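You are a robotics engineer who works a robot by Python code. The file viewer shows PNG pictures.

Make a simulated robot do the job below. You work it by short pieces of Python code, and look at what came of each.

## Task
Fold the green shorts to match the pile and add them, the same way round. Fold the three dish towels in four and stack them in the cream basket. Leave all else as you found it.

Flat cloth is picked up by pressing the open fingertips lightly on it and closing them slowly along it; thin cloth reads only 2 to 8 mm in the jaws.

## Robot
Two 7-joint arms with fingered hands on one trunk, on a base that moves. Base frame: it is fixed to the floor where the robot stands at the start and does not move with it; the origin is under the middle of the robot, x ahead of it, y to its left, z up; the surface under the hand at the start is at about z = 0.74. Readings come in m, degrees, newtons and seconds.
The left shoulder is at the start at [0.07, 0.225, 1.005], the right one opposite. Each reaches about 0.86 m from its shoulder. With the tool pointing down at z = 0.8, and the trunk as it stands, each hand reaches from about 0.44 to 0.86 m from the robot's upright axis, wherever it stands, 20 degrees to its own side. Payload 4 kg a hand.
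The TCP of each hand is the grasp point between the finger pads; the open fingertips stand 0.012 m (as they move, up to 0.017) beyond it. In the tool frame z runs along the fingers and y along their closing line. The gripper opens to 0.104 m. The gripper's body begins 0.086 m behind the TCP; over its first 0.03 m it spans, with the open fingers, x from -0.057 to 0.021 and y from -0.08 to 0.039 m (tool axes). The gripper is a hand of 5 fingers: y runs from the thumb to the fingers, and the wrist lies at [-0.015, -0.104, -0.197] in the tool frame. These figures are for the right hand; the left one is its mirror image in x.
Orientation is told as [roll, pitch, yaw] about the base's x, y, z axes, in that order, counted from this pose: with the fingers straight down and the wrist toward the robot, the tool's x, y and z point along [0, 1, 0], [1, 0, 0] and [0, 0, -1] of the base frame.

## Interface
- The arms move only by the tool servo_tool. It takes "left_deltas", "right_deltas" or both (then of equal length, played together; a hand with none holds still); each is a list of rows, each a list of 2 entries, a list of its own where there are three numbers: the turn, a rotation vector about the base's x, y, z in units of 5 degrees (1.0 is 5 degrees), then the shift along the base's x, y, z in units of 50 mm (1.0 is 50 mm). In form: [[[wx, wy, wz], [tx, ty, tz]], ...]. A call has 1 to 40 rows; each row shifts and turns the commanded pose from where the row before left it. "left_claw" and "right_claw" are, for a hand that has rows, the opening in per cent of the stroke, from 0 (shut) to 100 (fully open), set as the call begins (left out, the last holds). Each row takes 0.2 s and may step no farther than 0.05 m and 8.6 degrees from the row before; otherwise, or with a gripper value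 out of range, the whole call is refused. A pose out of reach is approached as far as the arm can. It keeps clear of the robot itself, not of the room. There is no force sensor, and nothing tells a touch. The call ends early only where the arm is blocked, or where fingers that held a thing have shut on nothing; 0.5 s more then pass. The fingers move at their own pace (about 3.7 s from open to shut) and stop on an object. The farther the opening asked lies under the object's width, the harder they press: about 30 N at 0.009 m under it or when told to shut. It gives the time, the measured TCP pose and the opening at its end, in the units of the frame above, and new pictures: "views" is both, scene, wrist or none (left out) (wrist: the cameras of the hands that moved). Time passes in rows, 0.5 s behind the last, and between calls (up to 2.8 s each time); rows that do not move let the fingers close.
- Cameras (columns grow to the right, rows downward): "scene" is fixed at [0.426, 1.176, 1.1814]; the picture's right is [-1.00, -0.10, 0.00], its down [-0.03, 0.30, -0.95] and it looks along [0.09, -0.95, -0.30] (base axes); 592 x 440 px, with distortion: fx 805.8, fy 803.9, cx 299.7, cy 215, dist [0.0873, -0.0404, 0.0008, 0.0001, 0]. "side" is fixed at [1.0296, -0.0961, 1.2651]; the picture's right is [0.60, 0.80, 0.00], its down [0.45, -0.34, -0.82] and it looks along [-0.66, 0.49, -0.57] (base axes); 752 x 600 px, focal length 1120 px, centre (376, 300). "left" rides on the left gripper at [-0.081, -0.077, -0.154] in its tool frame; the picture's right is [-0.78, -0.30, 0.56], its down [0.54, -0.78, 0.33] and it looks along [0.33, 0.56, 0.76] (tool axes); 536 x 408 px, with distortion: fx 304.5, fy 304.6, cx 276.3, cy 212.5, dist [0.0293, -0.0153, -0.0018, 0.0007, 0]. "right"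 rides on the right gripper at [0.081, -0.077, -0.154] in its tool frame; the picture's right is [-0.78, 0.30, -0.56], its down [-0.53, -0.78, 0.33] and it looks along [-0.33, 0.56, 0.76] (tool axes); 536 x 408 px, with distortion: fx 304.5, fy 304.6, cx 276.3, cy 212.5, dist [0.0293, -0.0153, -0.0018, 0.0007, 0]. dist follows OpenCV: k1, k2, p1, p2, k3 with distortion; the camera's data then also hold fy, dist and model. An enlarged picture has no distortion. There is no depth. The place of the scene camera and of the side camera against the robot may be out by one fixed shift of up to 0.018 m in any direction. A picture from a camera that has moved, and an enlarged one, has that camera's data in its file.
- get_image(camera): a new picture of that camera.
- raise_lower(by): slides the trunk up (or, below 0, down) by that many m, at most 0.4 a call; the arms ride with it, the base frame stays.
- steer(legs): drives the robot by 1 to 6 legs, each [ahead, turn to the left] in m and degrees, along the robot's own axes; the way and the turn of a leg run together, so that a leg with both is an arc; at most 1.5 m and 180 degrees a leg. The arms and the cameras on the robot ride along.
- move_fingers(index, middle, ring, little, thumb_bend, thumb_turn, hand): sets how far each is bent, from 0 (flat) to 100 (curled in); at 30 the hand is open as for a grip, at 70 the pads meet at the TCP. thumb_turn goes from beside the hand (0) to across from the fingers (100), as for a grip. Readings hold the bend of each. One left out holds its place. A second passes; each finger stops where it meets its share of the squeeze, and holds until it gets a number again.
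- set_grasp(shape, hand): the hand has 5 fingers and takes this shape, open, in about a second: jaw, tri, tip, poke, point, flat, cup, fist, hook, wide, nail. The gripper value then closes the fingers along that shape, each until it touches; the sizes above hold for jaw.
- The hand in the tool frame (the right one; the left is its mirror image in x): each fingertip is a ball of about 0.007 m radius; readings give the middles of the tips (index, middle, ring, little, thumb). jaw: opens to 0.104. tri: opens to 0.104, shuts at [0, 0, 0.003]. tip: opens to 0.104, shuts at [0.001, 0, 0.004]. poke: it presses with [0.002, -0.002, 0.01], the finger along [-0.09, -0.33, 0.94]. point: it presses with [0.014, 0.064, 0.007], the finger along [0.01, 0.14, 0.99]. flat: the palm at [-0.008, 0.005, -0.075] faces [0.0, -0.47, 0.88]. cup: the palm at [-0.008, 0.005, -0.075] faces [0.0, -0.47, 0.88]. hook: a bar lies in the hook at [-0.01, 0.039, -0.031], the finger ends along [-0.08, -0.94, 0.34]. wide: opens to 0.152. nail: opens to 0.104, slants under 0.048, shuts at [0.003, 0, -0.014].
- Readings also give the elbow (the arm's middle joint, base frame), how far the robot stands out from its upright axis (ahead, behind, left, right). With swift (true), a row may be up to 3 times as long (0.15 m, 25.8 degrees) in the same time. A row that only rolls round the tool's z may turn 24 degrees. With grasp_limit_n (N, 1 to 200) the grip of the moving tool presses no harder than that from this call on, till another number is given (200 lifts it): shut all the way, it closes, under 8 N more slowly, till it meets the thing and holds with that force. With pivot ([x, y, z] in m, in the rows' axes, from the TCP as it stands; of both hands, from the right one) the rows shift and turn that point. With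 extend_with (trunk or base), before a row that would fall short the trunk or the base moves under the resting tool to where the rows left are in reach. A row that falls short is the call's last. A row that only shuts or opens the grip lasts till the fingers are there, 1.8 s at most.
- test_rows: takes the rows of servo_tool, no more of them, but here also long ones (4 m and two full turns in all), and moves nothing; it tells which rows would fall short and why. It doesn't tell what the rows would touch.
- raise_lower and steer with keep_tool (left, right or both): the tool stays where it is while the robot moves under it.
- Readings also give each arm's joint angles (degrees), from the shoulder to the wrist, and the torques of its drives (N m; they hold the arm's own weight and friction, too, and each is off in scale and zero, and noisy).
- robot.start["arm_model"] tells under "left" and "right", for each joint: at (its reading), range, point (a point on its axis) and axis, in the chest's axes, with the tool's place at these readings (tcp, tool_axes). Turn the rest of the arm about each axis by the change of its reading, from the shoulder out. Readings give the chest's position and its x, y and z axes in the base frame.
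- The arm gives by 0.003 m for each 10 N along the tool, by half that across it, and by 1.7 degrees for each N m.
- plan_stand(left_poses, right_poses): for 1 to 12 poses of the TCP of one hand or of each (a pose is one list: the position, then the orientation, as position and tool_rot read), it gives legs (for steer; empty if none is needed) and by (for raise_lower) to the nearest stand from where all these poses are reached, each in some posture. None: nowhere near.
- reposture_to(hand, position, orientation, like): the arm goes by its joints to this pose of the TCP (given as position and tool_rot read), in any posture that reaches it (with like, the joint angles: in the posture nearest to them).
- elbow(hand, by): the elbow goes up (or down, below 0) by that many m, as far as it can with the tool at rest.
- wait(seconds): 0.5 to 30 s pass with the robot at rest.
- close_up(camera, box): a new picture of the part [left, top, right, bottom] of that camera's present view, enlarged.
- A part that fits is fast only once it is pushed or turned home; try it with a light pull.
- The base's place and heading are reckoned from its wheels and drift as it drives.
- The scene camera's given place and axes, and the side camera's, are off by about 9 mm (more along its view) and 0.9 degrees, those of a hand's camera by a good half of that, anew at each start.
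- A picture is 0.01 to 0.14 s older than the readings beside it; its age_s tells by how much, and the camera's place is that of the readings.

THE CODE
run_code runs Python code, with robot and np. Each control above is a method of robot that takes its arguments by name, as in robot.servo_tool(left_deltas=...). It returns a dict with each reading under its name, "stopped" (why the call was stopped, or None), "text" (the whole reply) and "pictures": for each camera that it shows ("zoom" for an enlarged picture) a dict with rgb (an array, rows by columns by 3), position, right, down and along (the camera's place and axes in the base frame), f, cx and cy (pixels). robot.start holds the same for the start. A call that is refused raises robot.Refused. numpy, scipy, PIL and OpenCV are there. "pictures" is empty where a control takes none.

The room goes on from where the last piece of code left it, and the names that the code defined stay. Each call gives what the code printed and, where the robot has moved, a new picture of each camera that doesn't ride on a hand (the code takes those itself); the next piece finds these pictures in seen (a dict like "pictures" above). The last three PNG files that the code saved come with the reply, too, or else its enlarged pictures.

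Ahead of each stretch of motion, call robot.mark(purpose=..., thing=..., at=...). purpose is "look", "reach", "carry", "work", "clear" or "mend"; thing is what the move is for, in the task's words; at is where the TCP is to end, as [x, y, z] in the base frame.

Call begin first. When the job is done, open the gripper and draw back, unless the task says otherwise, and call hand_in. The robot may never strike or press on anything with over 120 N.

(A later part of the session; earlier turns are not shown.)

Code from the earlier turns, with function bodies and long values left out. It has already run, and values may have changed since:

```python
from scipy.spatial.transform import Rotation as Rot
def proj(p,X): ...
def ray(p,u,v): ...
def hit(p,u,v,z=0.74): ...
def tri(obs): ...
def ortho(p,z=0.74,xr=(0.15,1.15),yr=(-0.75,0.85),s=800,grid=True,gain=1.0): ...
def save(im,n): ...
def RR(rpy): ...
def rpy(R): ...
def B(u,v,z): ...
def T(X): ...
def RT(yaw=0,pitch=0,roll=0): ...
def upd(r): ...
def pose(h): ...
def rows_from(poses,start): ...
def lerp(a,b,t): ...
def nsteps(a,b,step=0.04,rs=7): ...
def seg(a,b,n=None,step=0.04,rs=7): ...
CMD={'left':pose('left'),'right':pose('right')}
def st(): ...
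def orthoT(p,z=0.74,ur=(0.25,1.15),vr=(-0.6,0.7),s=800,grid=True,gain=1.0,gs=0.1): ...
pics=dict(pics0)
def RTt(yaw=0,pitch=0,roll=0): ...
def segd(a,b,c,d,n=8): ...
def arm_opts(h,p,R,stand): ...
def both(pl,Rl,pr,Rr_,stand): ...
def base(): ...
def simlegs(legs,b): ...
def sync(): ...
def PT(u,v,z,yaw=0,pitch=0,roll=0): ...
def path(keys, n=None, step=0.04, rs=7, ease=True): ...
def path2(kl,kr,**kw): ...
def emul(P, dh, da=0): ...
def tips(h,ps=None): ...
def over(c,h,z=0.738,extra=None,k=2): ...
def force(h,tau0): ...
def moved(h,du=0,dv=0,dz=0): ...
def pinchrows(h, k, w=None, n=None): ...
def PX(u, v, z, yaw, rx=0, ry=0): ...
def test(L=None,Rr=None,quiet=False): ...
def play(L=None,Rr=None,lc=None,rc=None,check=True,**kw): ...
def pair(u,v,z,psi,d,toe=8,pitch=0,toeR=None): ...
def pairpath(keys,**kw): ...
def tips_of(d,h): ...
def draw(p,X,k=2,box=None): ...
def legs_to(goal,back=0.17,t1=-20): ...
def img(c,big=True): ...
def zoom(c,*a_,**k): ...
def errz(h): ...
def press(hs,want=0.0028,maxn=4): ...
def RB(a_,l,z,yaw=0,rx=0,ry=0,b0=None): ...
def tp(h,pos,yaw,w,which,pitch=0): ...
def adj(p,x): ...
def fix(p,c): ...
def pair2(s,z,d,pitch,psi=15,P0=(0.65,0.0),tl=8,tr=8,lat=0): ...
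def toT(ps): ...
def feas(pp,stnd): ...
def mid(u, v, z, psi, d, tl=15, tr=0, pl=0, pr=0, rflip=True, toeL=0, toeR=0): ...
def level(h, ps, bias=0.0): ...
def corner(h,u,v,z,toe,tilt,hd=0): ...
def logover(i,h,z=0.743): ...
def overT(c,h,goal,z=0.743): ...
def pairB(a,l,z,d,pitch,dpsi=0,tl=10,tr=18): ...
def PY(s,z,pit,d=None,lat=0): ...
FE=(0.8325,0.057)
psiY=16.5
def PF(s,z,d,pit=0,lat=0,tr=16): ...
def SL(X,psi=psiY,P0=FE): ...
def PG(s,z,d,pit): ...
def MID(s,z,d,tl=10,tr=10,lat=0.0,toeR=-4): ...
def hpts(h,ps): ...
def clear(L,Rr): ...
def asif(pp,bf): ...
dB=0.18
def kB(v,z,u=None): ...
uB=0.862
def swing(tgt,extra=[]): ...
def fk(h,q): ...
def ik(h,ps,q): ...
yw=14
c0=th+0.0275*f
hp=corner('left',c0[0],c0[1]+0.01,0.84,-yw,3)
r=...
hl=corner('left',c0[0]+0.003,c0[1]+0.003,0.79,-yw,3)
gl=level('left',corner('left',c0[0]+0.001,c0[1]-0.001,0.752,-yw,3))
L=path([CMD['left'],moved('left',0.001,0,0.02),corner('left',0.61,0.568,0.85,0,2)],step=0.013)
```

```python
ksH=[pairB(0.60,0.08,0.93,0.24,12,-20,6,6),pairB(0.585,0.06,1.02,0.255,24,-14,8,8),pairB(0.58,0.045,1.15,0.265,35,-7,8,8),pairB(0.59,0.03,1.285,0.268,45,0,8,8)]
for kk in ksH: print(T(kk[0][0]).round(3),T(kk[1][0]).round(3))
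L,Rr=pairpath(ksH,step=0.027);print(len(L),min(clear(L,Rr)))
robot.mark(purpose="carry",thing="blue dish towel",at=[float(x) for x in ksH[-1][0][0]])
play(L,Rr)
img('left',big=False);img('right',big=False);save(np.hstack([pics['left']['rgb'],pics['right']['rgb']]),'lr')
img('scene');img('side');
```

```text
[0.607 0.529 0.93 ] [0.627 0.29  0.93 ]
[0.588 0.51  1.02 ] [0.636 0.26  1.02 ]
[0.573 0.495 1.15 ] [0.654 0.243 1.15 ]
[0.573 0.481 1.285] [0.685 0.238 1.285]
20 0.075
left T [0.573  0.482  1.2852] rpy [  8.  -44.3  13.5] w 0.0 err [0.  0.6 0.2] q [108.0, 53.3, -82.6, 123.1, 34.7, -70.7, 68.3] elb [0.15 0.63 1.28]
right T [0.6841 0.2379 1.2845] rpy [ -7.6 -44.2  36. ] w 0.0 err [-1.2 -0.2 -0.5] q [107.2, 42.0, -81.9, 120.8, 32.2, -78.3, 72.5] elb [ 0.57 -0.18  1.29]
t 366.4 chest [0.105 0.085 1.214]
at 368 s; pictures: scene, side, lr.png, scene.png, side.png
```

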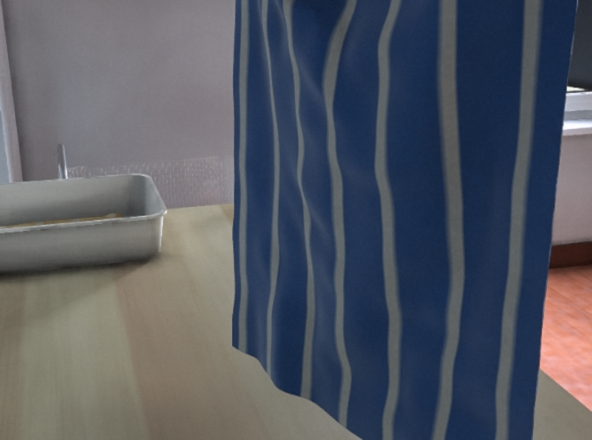

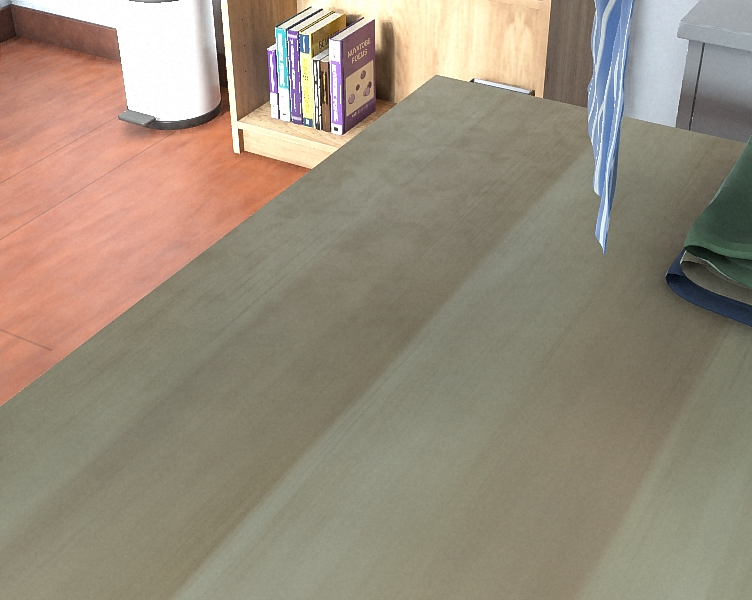

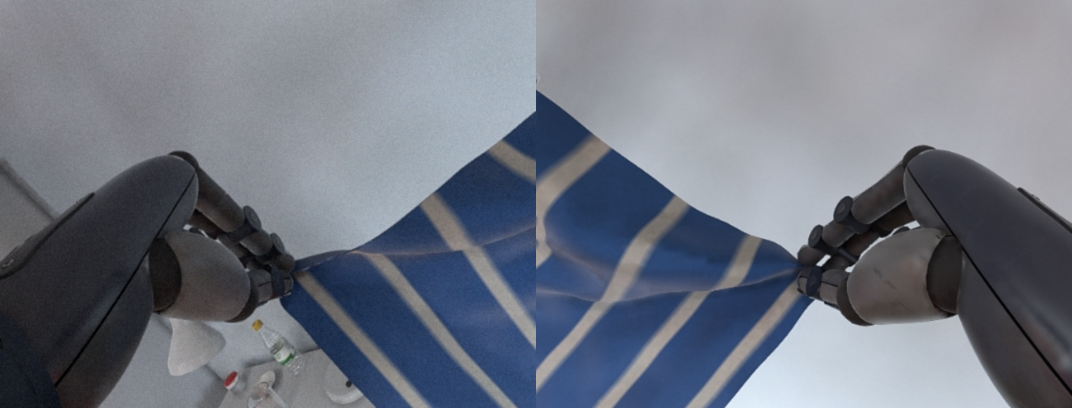

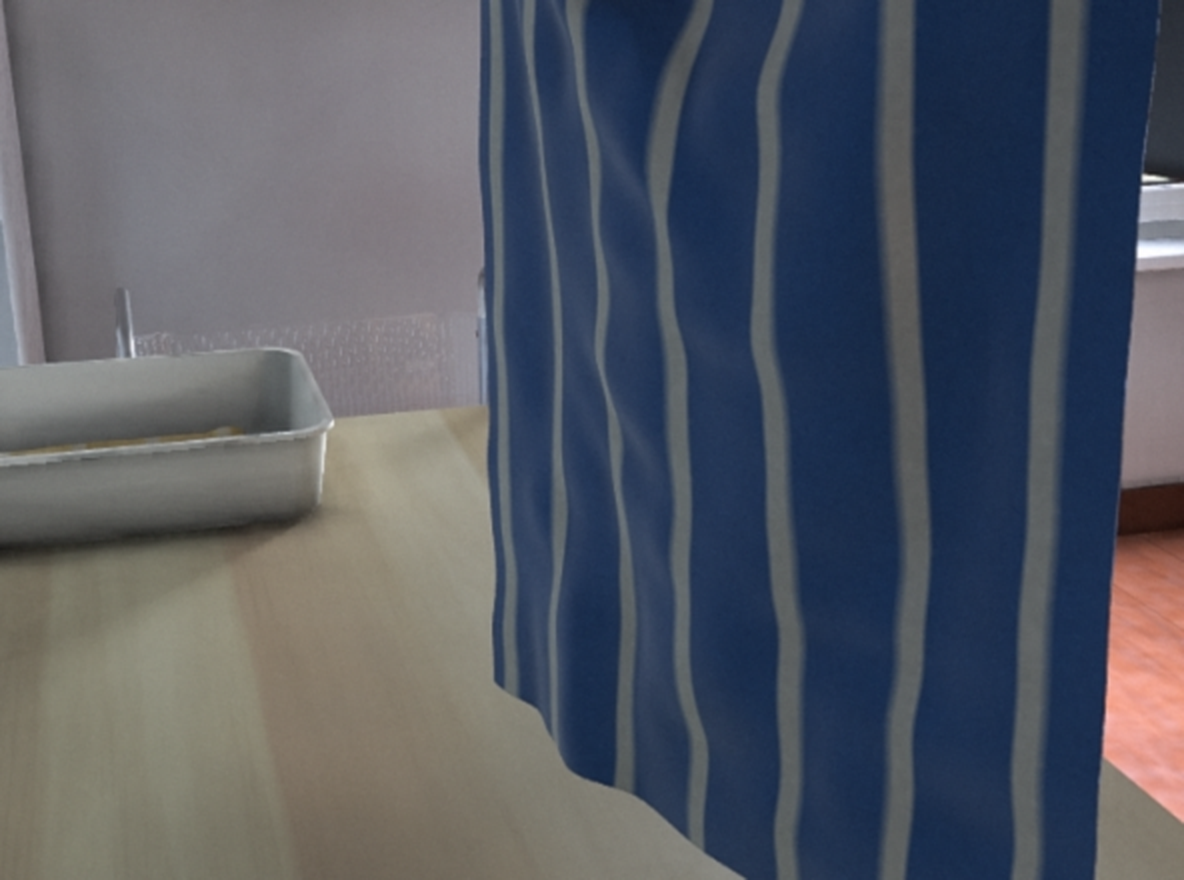

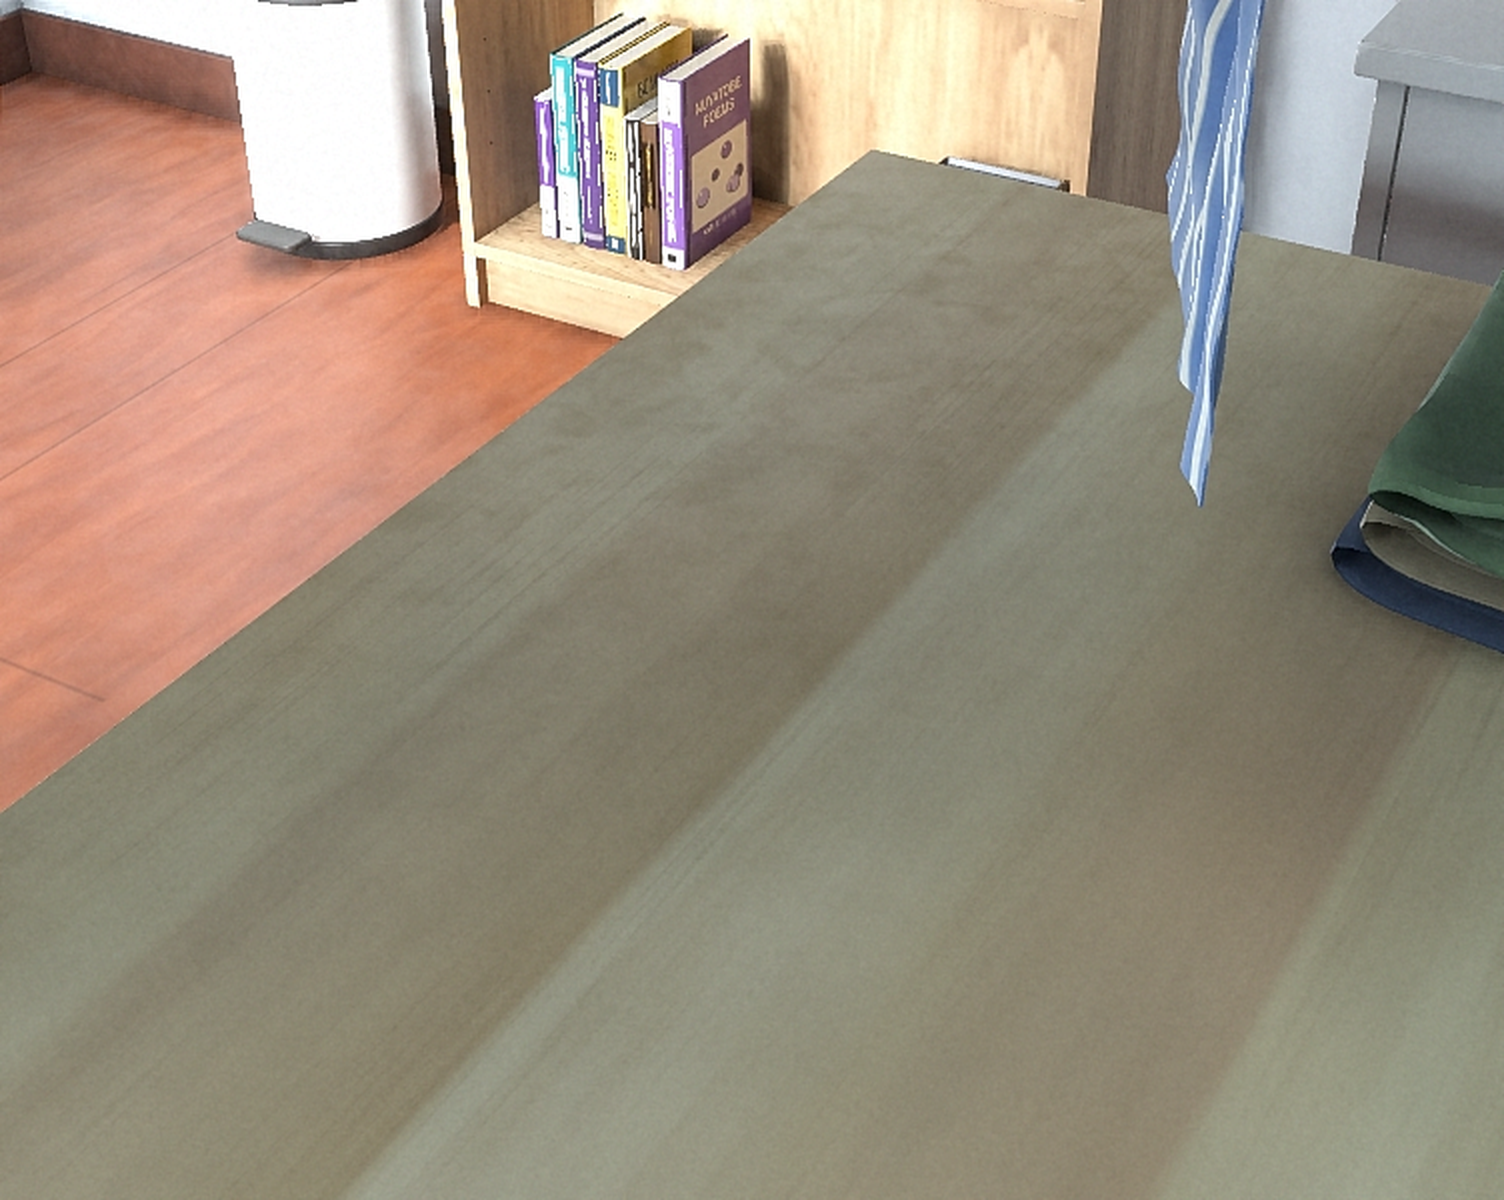

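```python
import inspect
st()
print(base())
```

```text
left T [0.573  0.482  1.2852] rpy [  8.  -44.3  13.5] w 0.0 err [0.  0.6 0.2] q [108.0, 53.3, -82.6, 123.1, 34.7, -70.7, 68.3] elb [0.15 0.63 1.28]
right T [0.6841 0.2379 1.2845] rpy [ -7.6 -44.2  36. ] w 0.0 err [-1.2 -0.2 -0.5] q [107.2, 42.0, -81.9, 120.8, 32.2, -78.3, 72.5] elb [ 0.57 -0.18  1.29]
t 366.4 chest [0.105 0.085 1.214]
(np.float64(0.10612997451740798), np.float64(0.085060675455432), 24.799999999999997)
at 368 s; pictures: none, as the robot has not moved
```

```python
ps=img('scene');pd=img('side')
pl=img('left',big=False);pr=img('right',big=False)
save(np.hstack([pl['rgb'],pr['rgb']]),'hands')
```

```text
at 370 s; pictures: scene.png, side.png, hands.png
```

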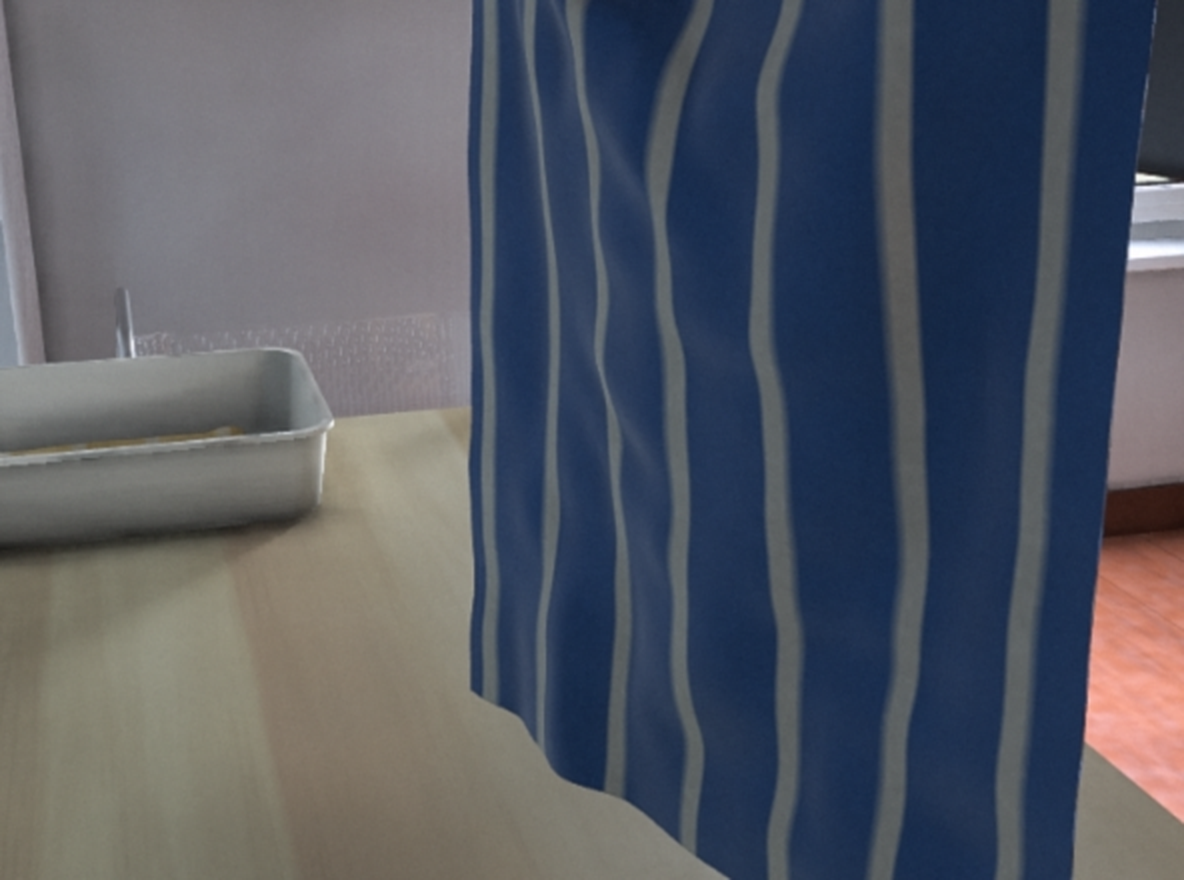

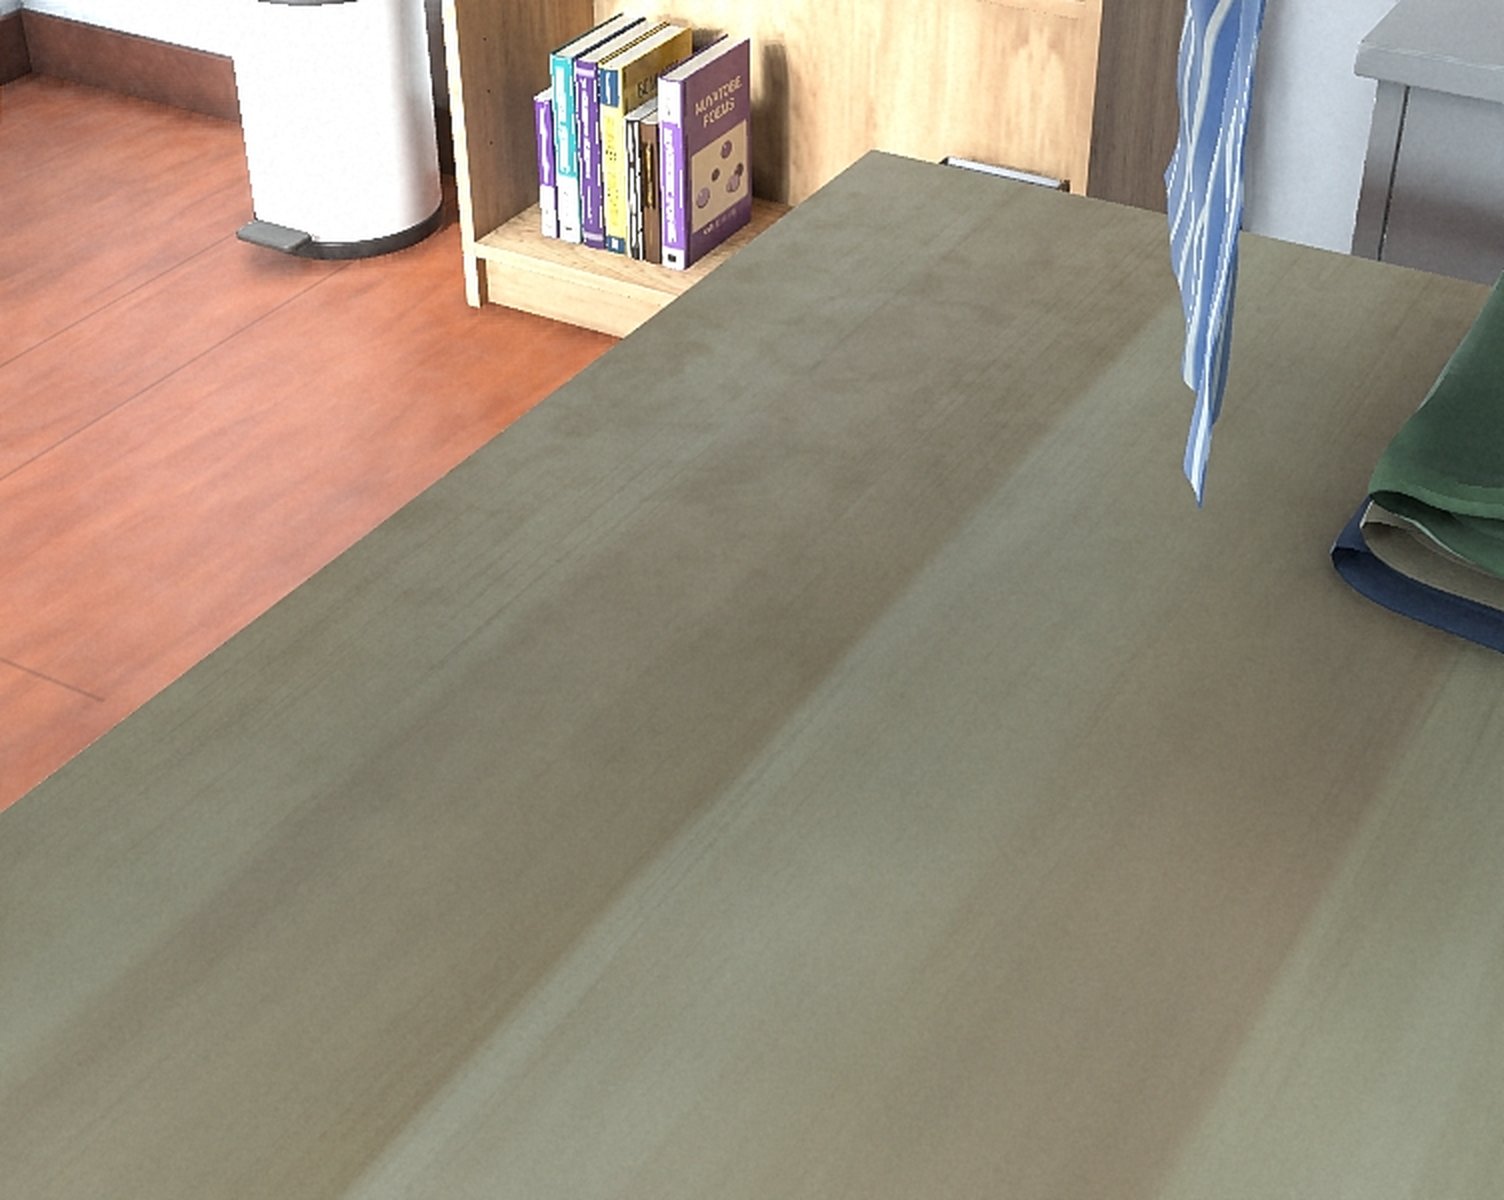

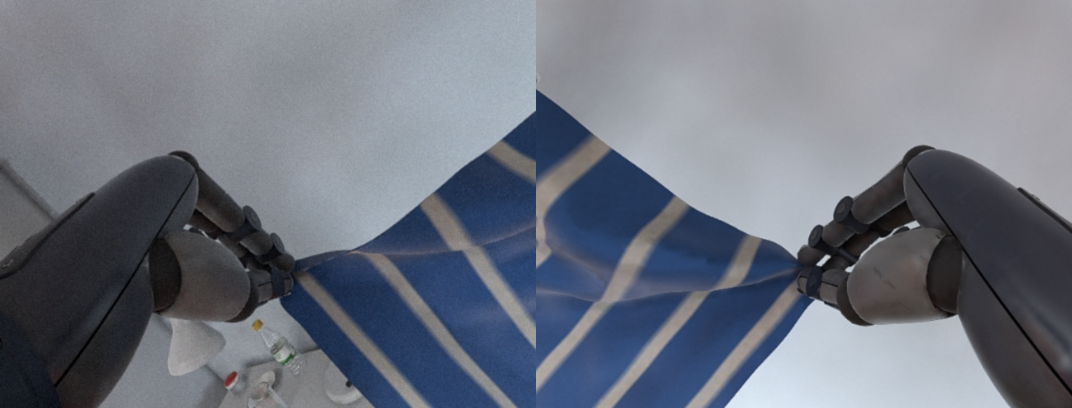

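```python
X,e=tri([(pd,1200/2,507/2),(ps,471/2,690/2)]);print(T(X),e)
print(FE,psiY,uB,dB)
```

```text
[0.69919662 0.20853758 0.83114469] [0.0008, 0.0008]
(0.8325, 0.057) 16.5 0.862 0.18
at 370 s; pictures: none, as the robot has not moved
```

```python
X,e=tri([(pl,495,145),(pr,66,141)]);print(T(X),e)
mid_=(pose('left')[0]+pose('right')[0])/2
print(T(mid_), 'rel (ahead,left,up)', (Rot.from_euler('z',-24.8,degrees=True).as_matrix()@T(X-mid_)).round(3))
a=zoom('left',[250,90,536,330],'zl');b=zoom('right',[0,70,300,330],'zr')
```

```text
[0.63152253 0.36226758 1.26189726] [0.0001, 0.0001]
[0.62854831 0.35996573 1.28485   ] rel (ahead,left,up) [ 0.004  0.001 -0.023]
at 370 s; pictures: zl.png, zr.png
```

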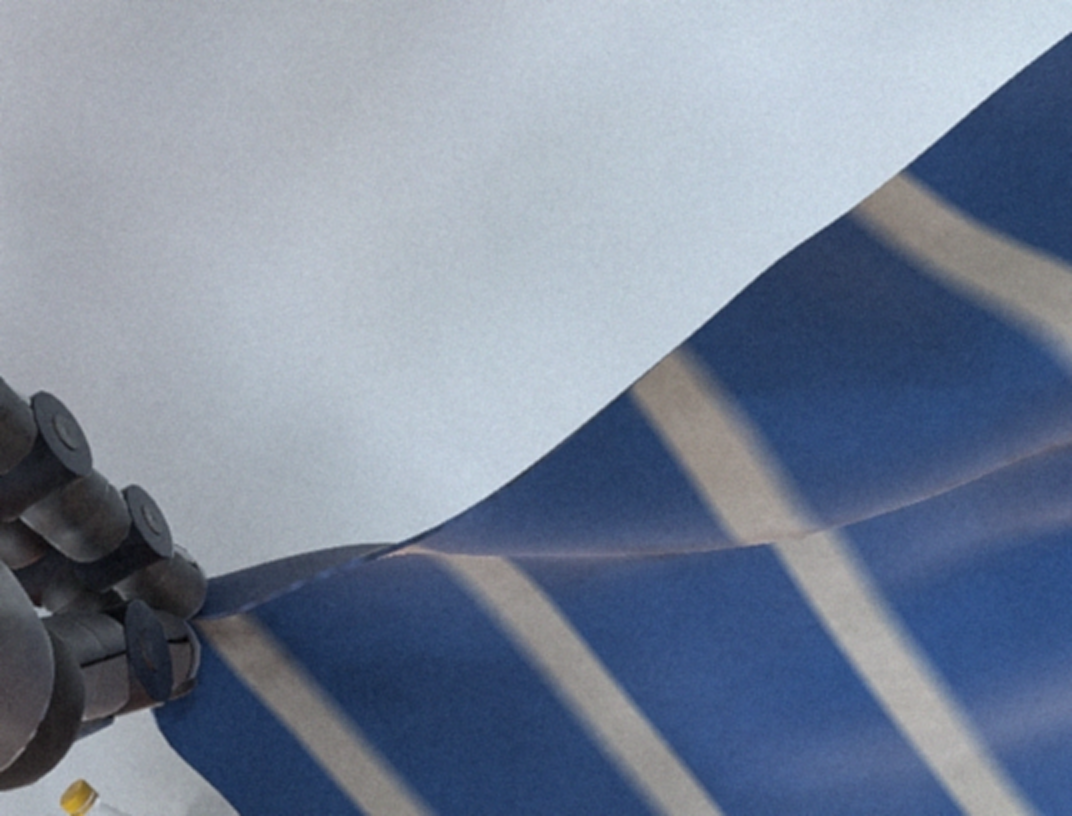

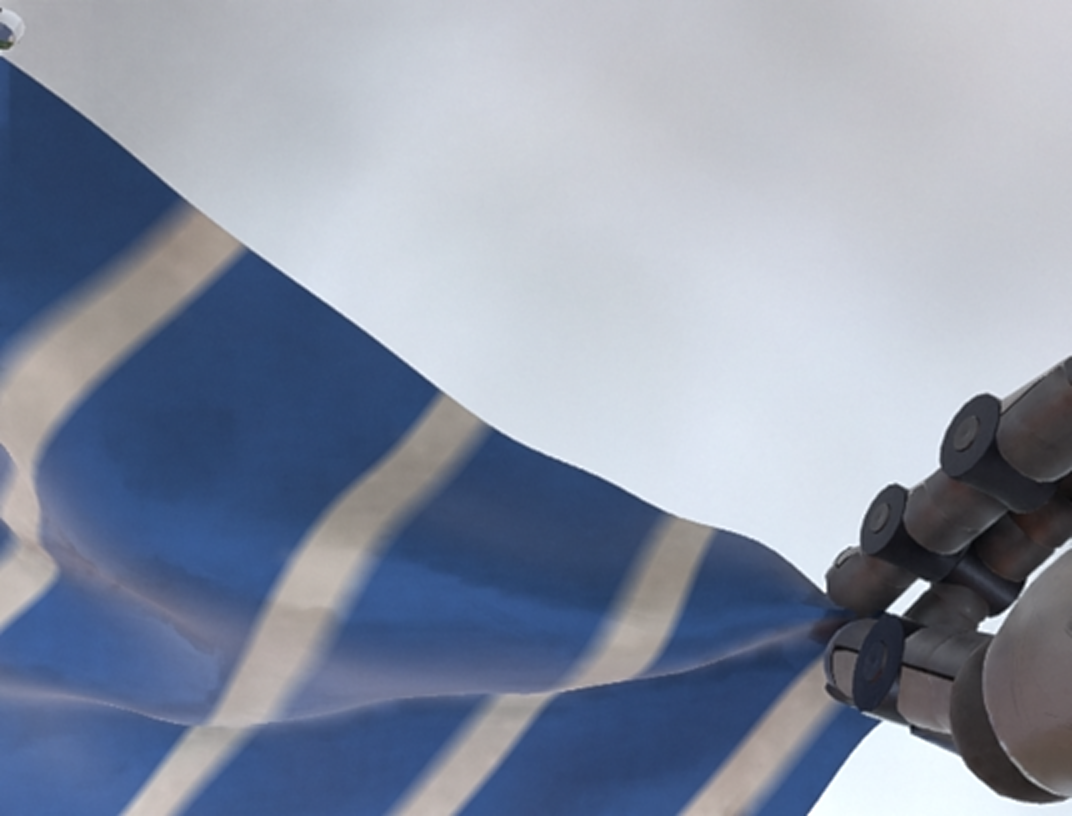

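```python
b0=base();hN=-7.0
g=Rot.from_euler('z',hN-b0[2],degrees=True).apply(T(mid_)-[b0[0],b0[1],0])+[b0[0],b0[1],0]
robot.mark(purpose='carry',thing='blue dish towel',at=[float(x) for x in B(*g)])
r=upd(robot.steer(legs=[[0,float(hN-b0[2])]]));sync();st();print(base(),r['stopped'])
b0=base();psiL=b0[2]+15;P0L=(b0[0]+0.54*np.cos(np.radians(b0[2])),b0[1]+0.54*np.sin(np.radians(b0[2])))
def PL(s,z,d,pit,lat=0): return pair2(s,z,d,pit,psi=psiL,P0=P0L,tl=8,tr=8,lat=lat)
keys=[PL(0.16,1.262,0.27,46),PL(0.25,1.212,0.27,47),PL(0.215,1.177,0.27,46),PL(0.125,1.115,0.27,40),PL(0,1.03,0.27,25),PL(-0.10,0.965,0.27,10),PL(-0.135,0.93,0.27,0)]
L,Rr=pairpath(keys,step=0.03,rs=6);print(len(L),test(L,Rr),min(clear(L,Rr)),psiL,P0L)
```

```text
left T [0.7124 0.1737 1.2855] rpy [  8.  -44.3 -18.5] w 0.0 err [0. 0. 0.] q [107.9, 53.2, -82.4, 123.0, 34.8, -70.7, 68.2] elb [0.44 0.52 1.28]
right T [ 0.678  -0.0924  1.2845] rpy [ -7.6 -44.2   4. ] w 0.0 err [0. 0. 0.] q [107.1, 41.9, -81.8, 120.7, 32.1, -78.2, 72.4] elb [ 0.36 -0.38  1.29]
t 372.1 chest [0.105 0.084 1.214]
(np.float64(0.10653394851138626), np.float64(0.08316151642781235), -7.5) None
every row is in reach
28 True 0.117 7.5 (np.float64(0.6419141736532439), np.float64(0.012677372628984496))
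at 372 s; pictures: scene, side
```

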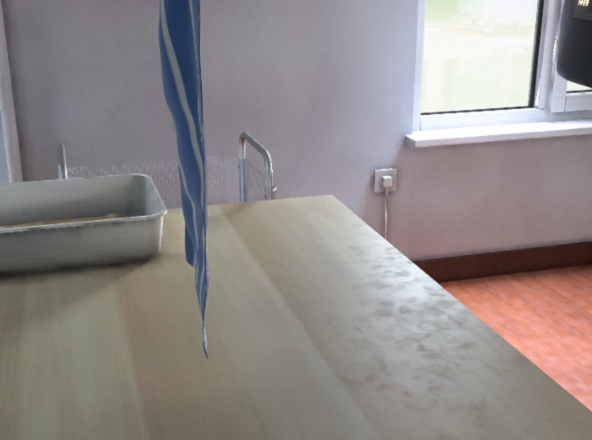

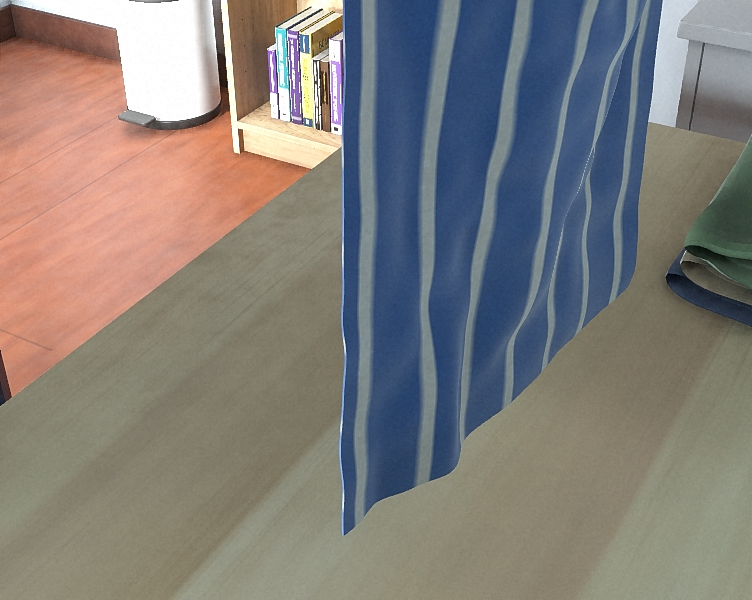

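```python
k0=PL(0.25,1.215,0.27,47)
robot.mark(purpose='carry',thing='blue dish towel',at=[float(x) for x in (k0[0][0]+k0[1][0])/2])
L,Rr=pairpath([PL(0.16,1.262,0.27,46),k0],step=0.025,rs=5)
play(L,Rr)
ps=img('scene');pd=img('side')
```

```text
left T [0.8718 0.1792 1.2146] rpy [  8.3 -46.3  -3.8] w 0.0 err [-0.4  0.1 -0.4] q [97.4, 37.1, -89.5, 92.3, 15.1, -66.5, 76.3] elb [0.5  0.45 1.25]
right T [ 0.9074 -0.088   1.2144] rpy [ -8.6 -46.3  19.4] w 0.0 err [-0.   0.5 -0.6] q [94.8, 24.6, -86.9, 66.4, 31.4, -25.6, 54.6] elb [ 0.44 -0.3   1.24]
t 375.7 chest [0.105 0.085 1.213]
at 377 s; pictures: scene, side, scene.png, side.png
```

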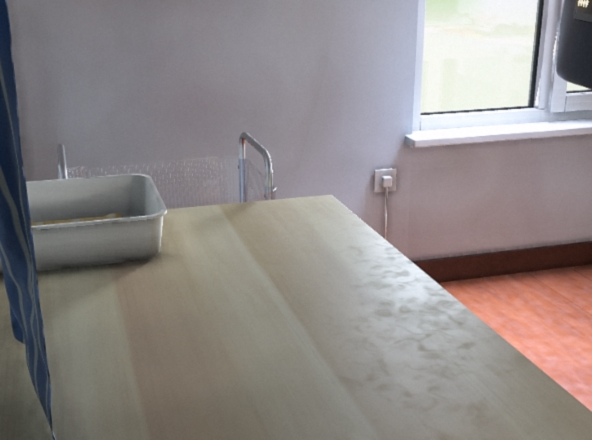

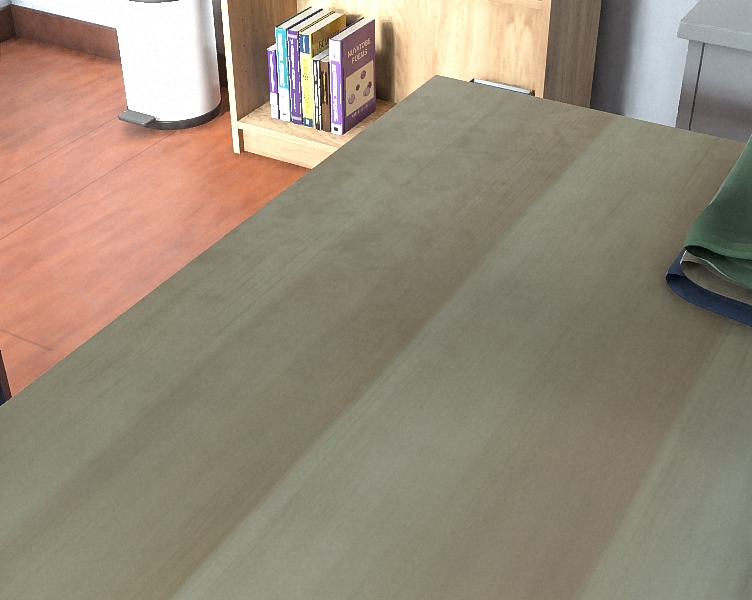

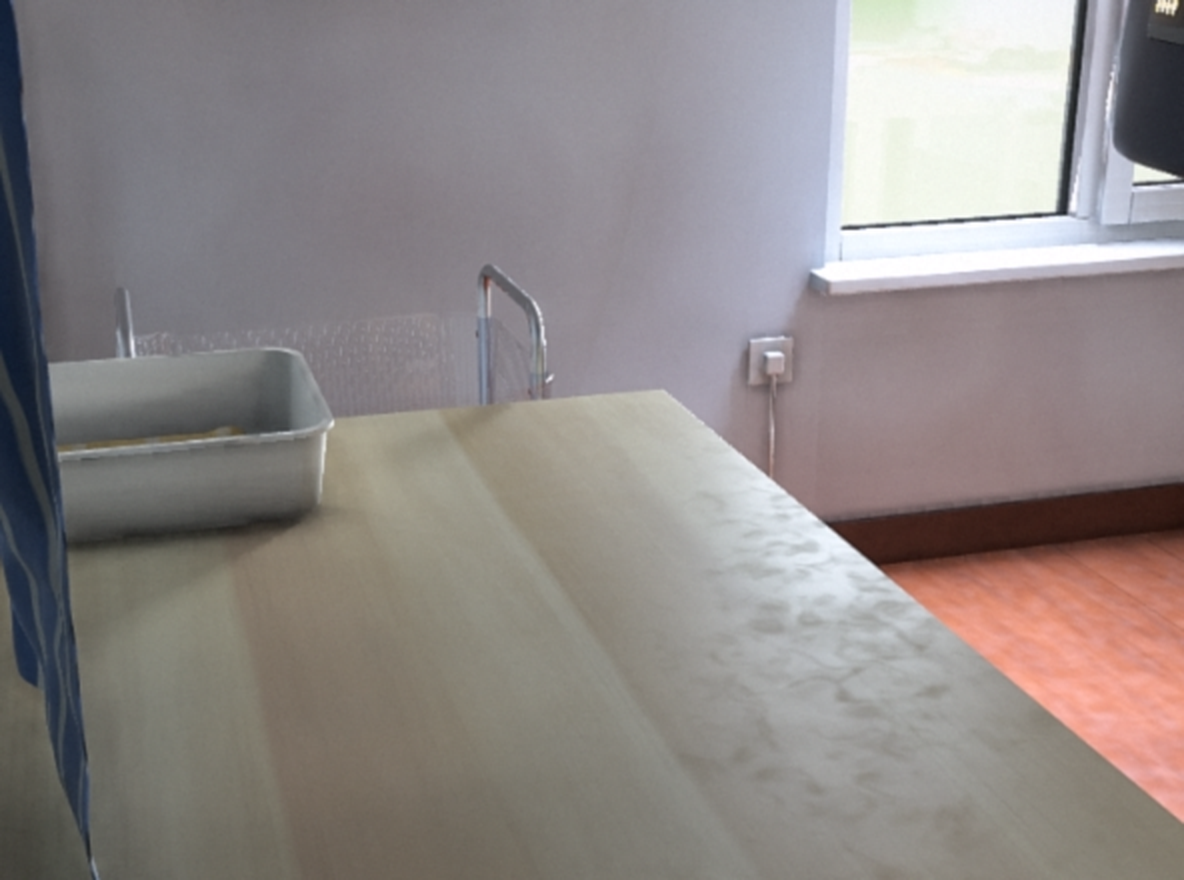

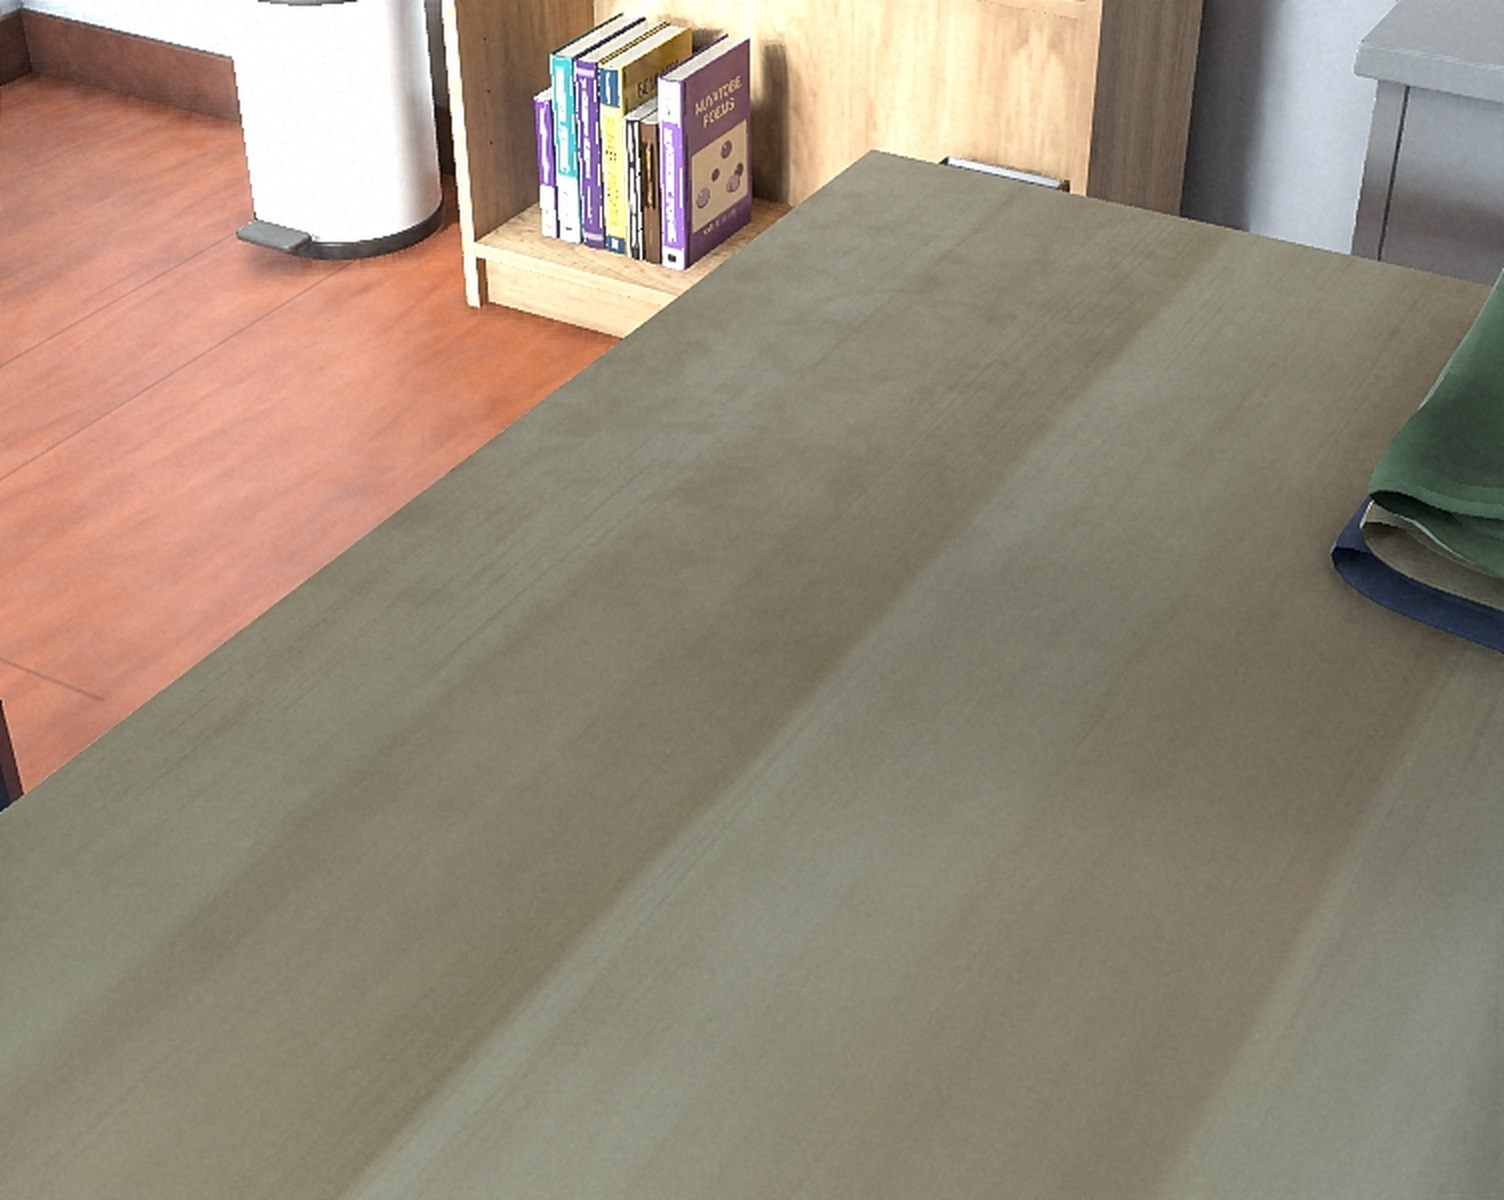

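```python
k1=PL(-0.135,0.93,0.27,0)
robot.mark(purpose='work',thing='blue dish towel',at=[float(x) for x in (k1[0][0]+k1[1][0])/2])
L,Rr=pairpath([PL(0.235,1.192,0.27,47),PL(0.205,1.168,0.27,46),PL(0.125,1.113,0.27,40),PL(0,1.03,0.27,25),PL(-0.10,0.962,0.27,10),k1],step=0.025,rs=5)
print(len(L));play(L,Rr)
ps=img('scene',big=False);pd=img('side',big=False);pl=img('left',big=False);pr=img('right',big=False)
save(np.hstack([pl['rgb'],pr['rgb']]),'hands')
kw=dict(z=0.743,ur=(0.45,0.95),vr=(-0.25,0.35),s=1400)
save(np.hstack([orthoT(pd,**kw),orthoT(ps,**kw)]),'o1');save(np.hstack([orthoT(pl,**kw),orthoT(pr,**kw)]),'o2')
```

```text
23
left T [0.49   0.1287 0.93  ] rpy [-0.1  0.  -0.5] w 0.0 err [-0.4 -0.2  0. ] q [69.9, 35.4, -93.2, 140.6, 32.6, -105.5, 106.0] elb [0.49 0.44 1.12]
right T [ 0.5253 -0.1382  0.9298] rpy [-0.1 -0.2 15.5] w 0.0 err [-0.4  0.5 -0.2] q [76.5, 61.8, -94.2, 132.1, 42.6, -60.0, 59.3] elb [ 0.28 -0.45  1.17]
t 382.0 chest [0.105 0.085 1.215]
at 382 s; pictures: scene, side, hands.png, o1.png, o2.png
```

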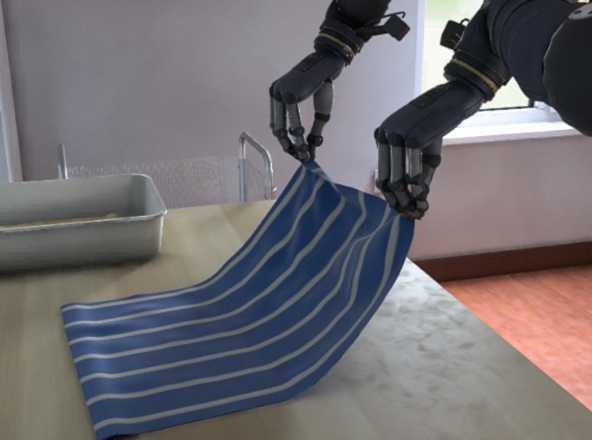

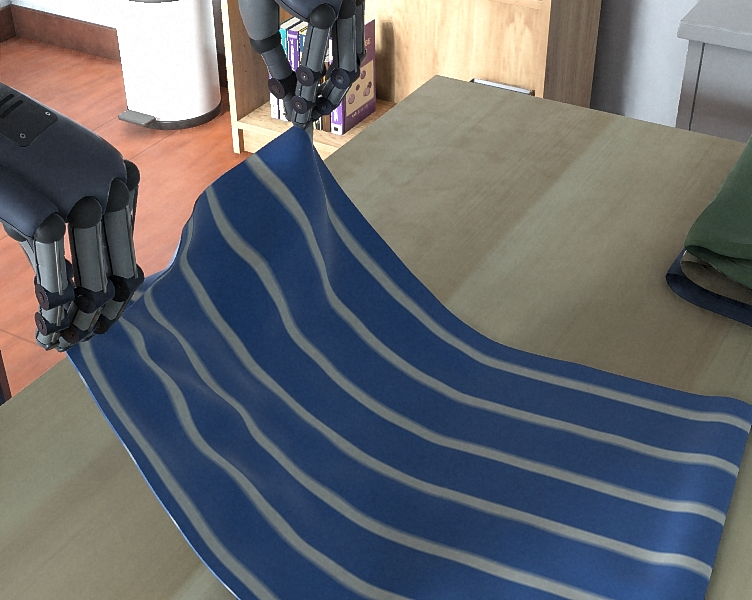

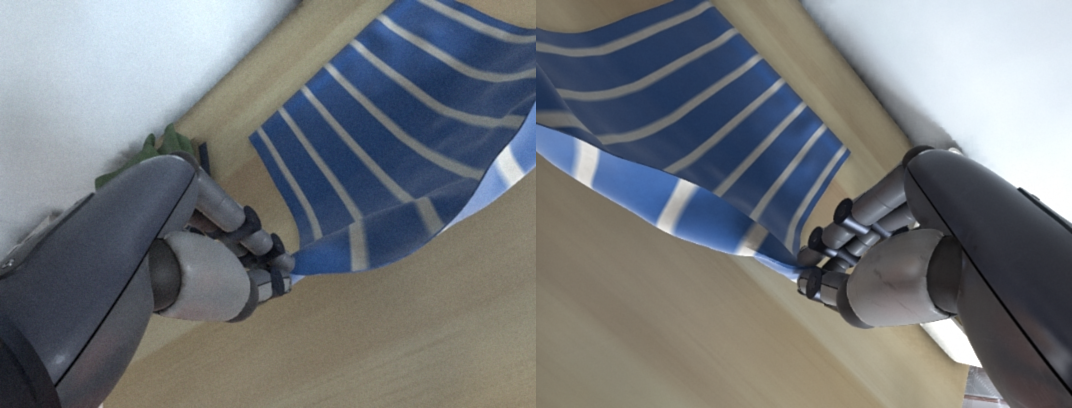

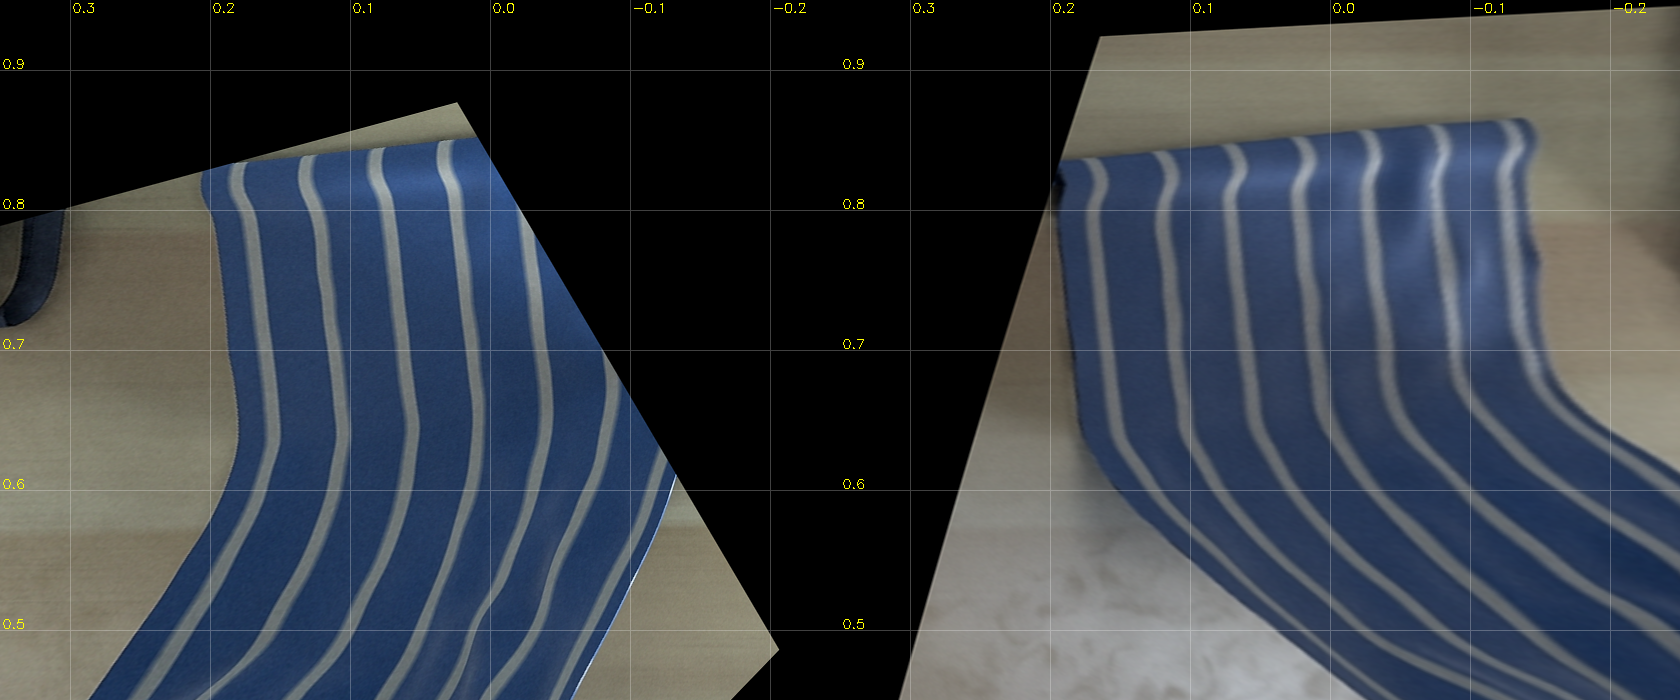

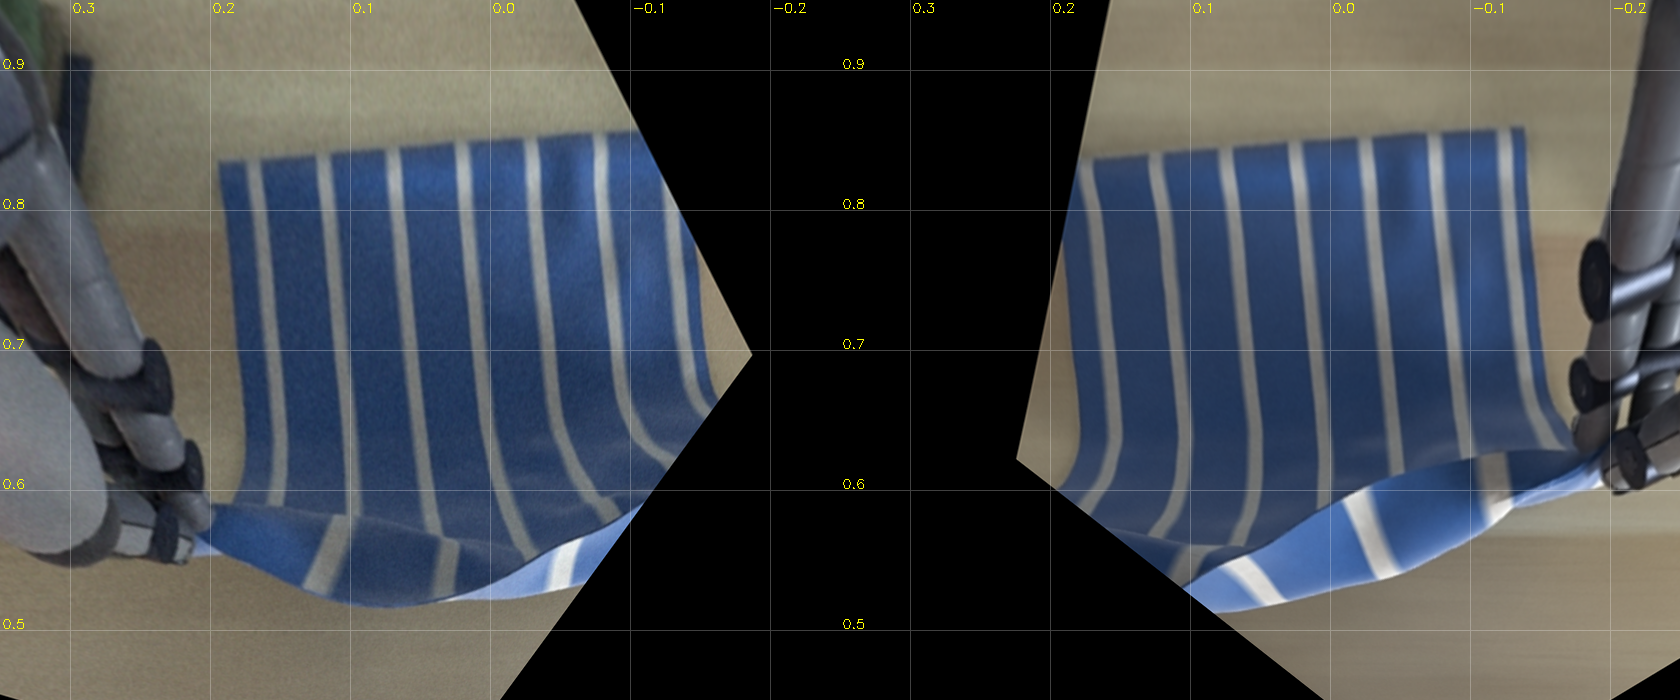

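```python
a=zoom('scene',[70,380,190,440],'z1');b=zoom('scene',[45,280,145,350],'z2');c=zoom('side',[620,370,752,500],'z3')
```

```text
at 382 s; pictures: z1.png, z2.png, z3.png
```

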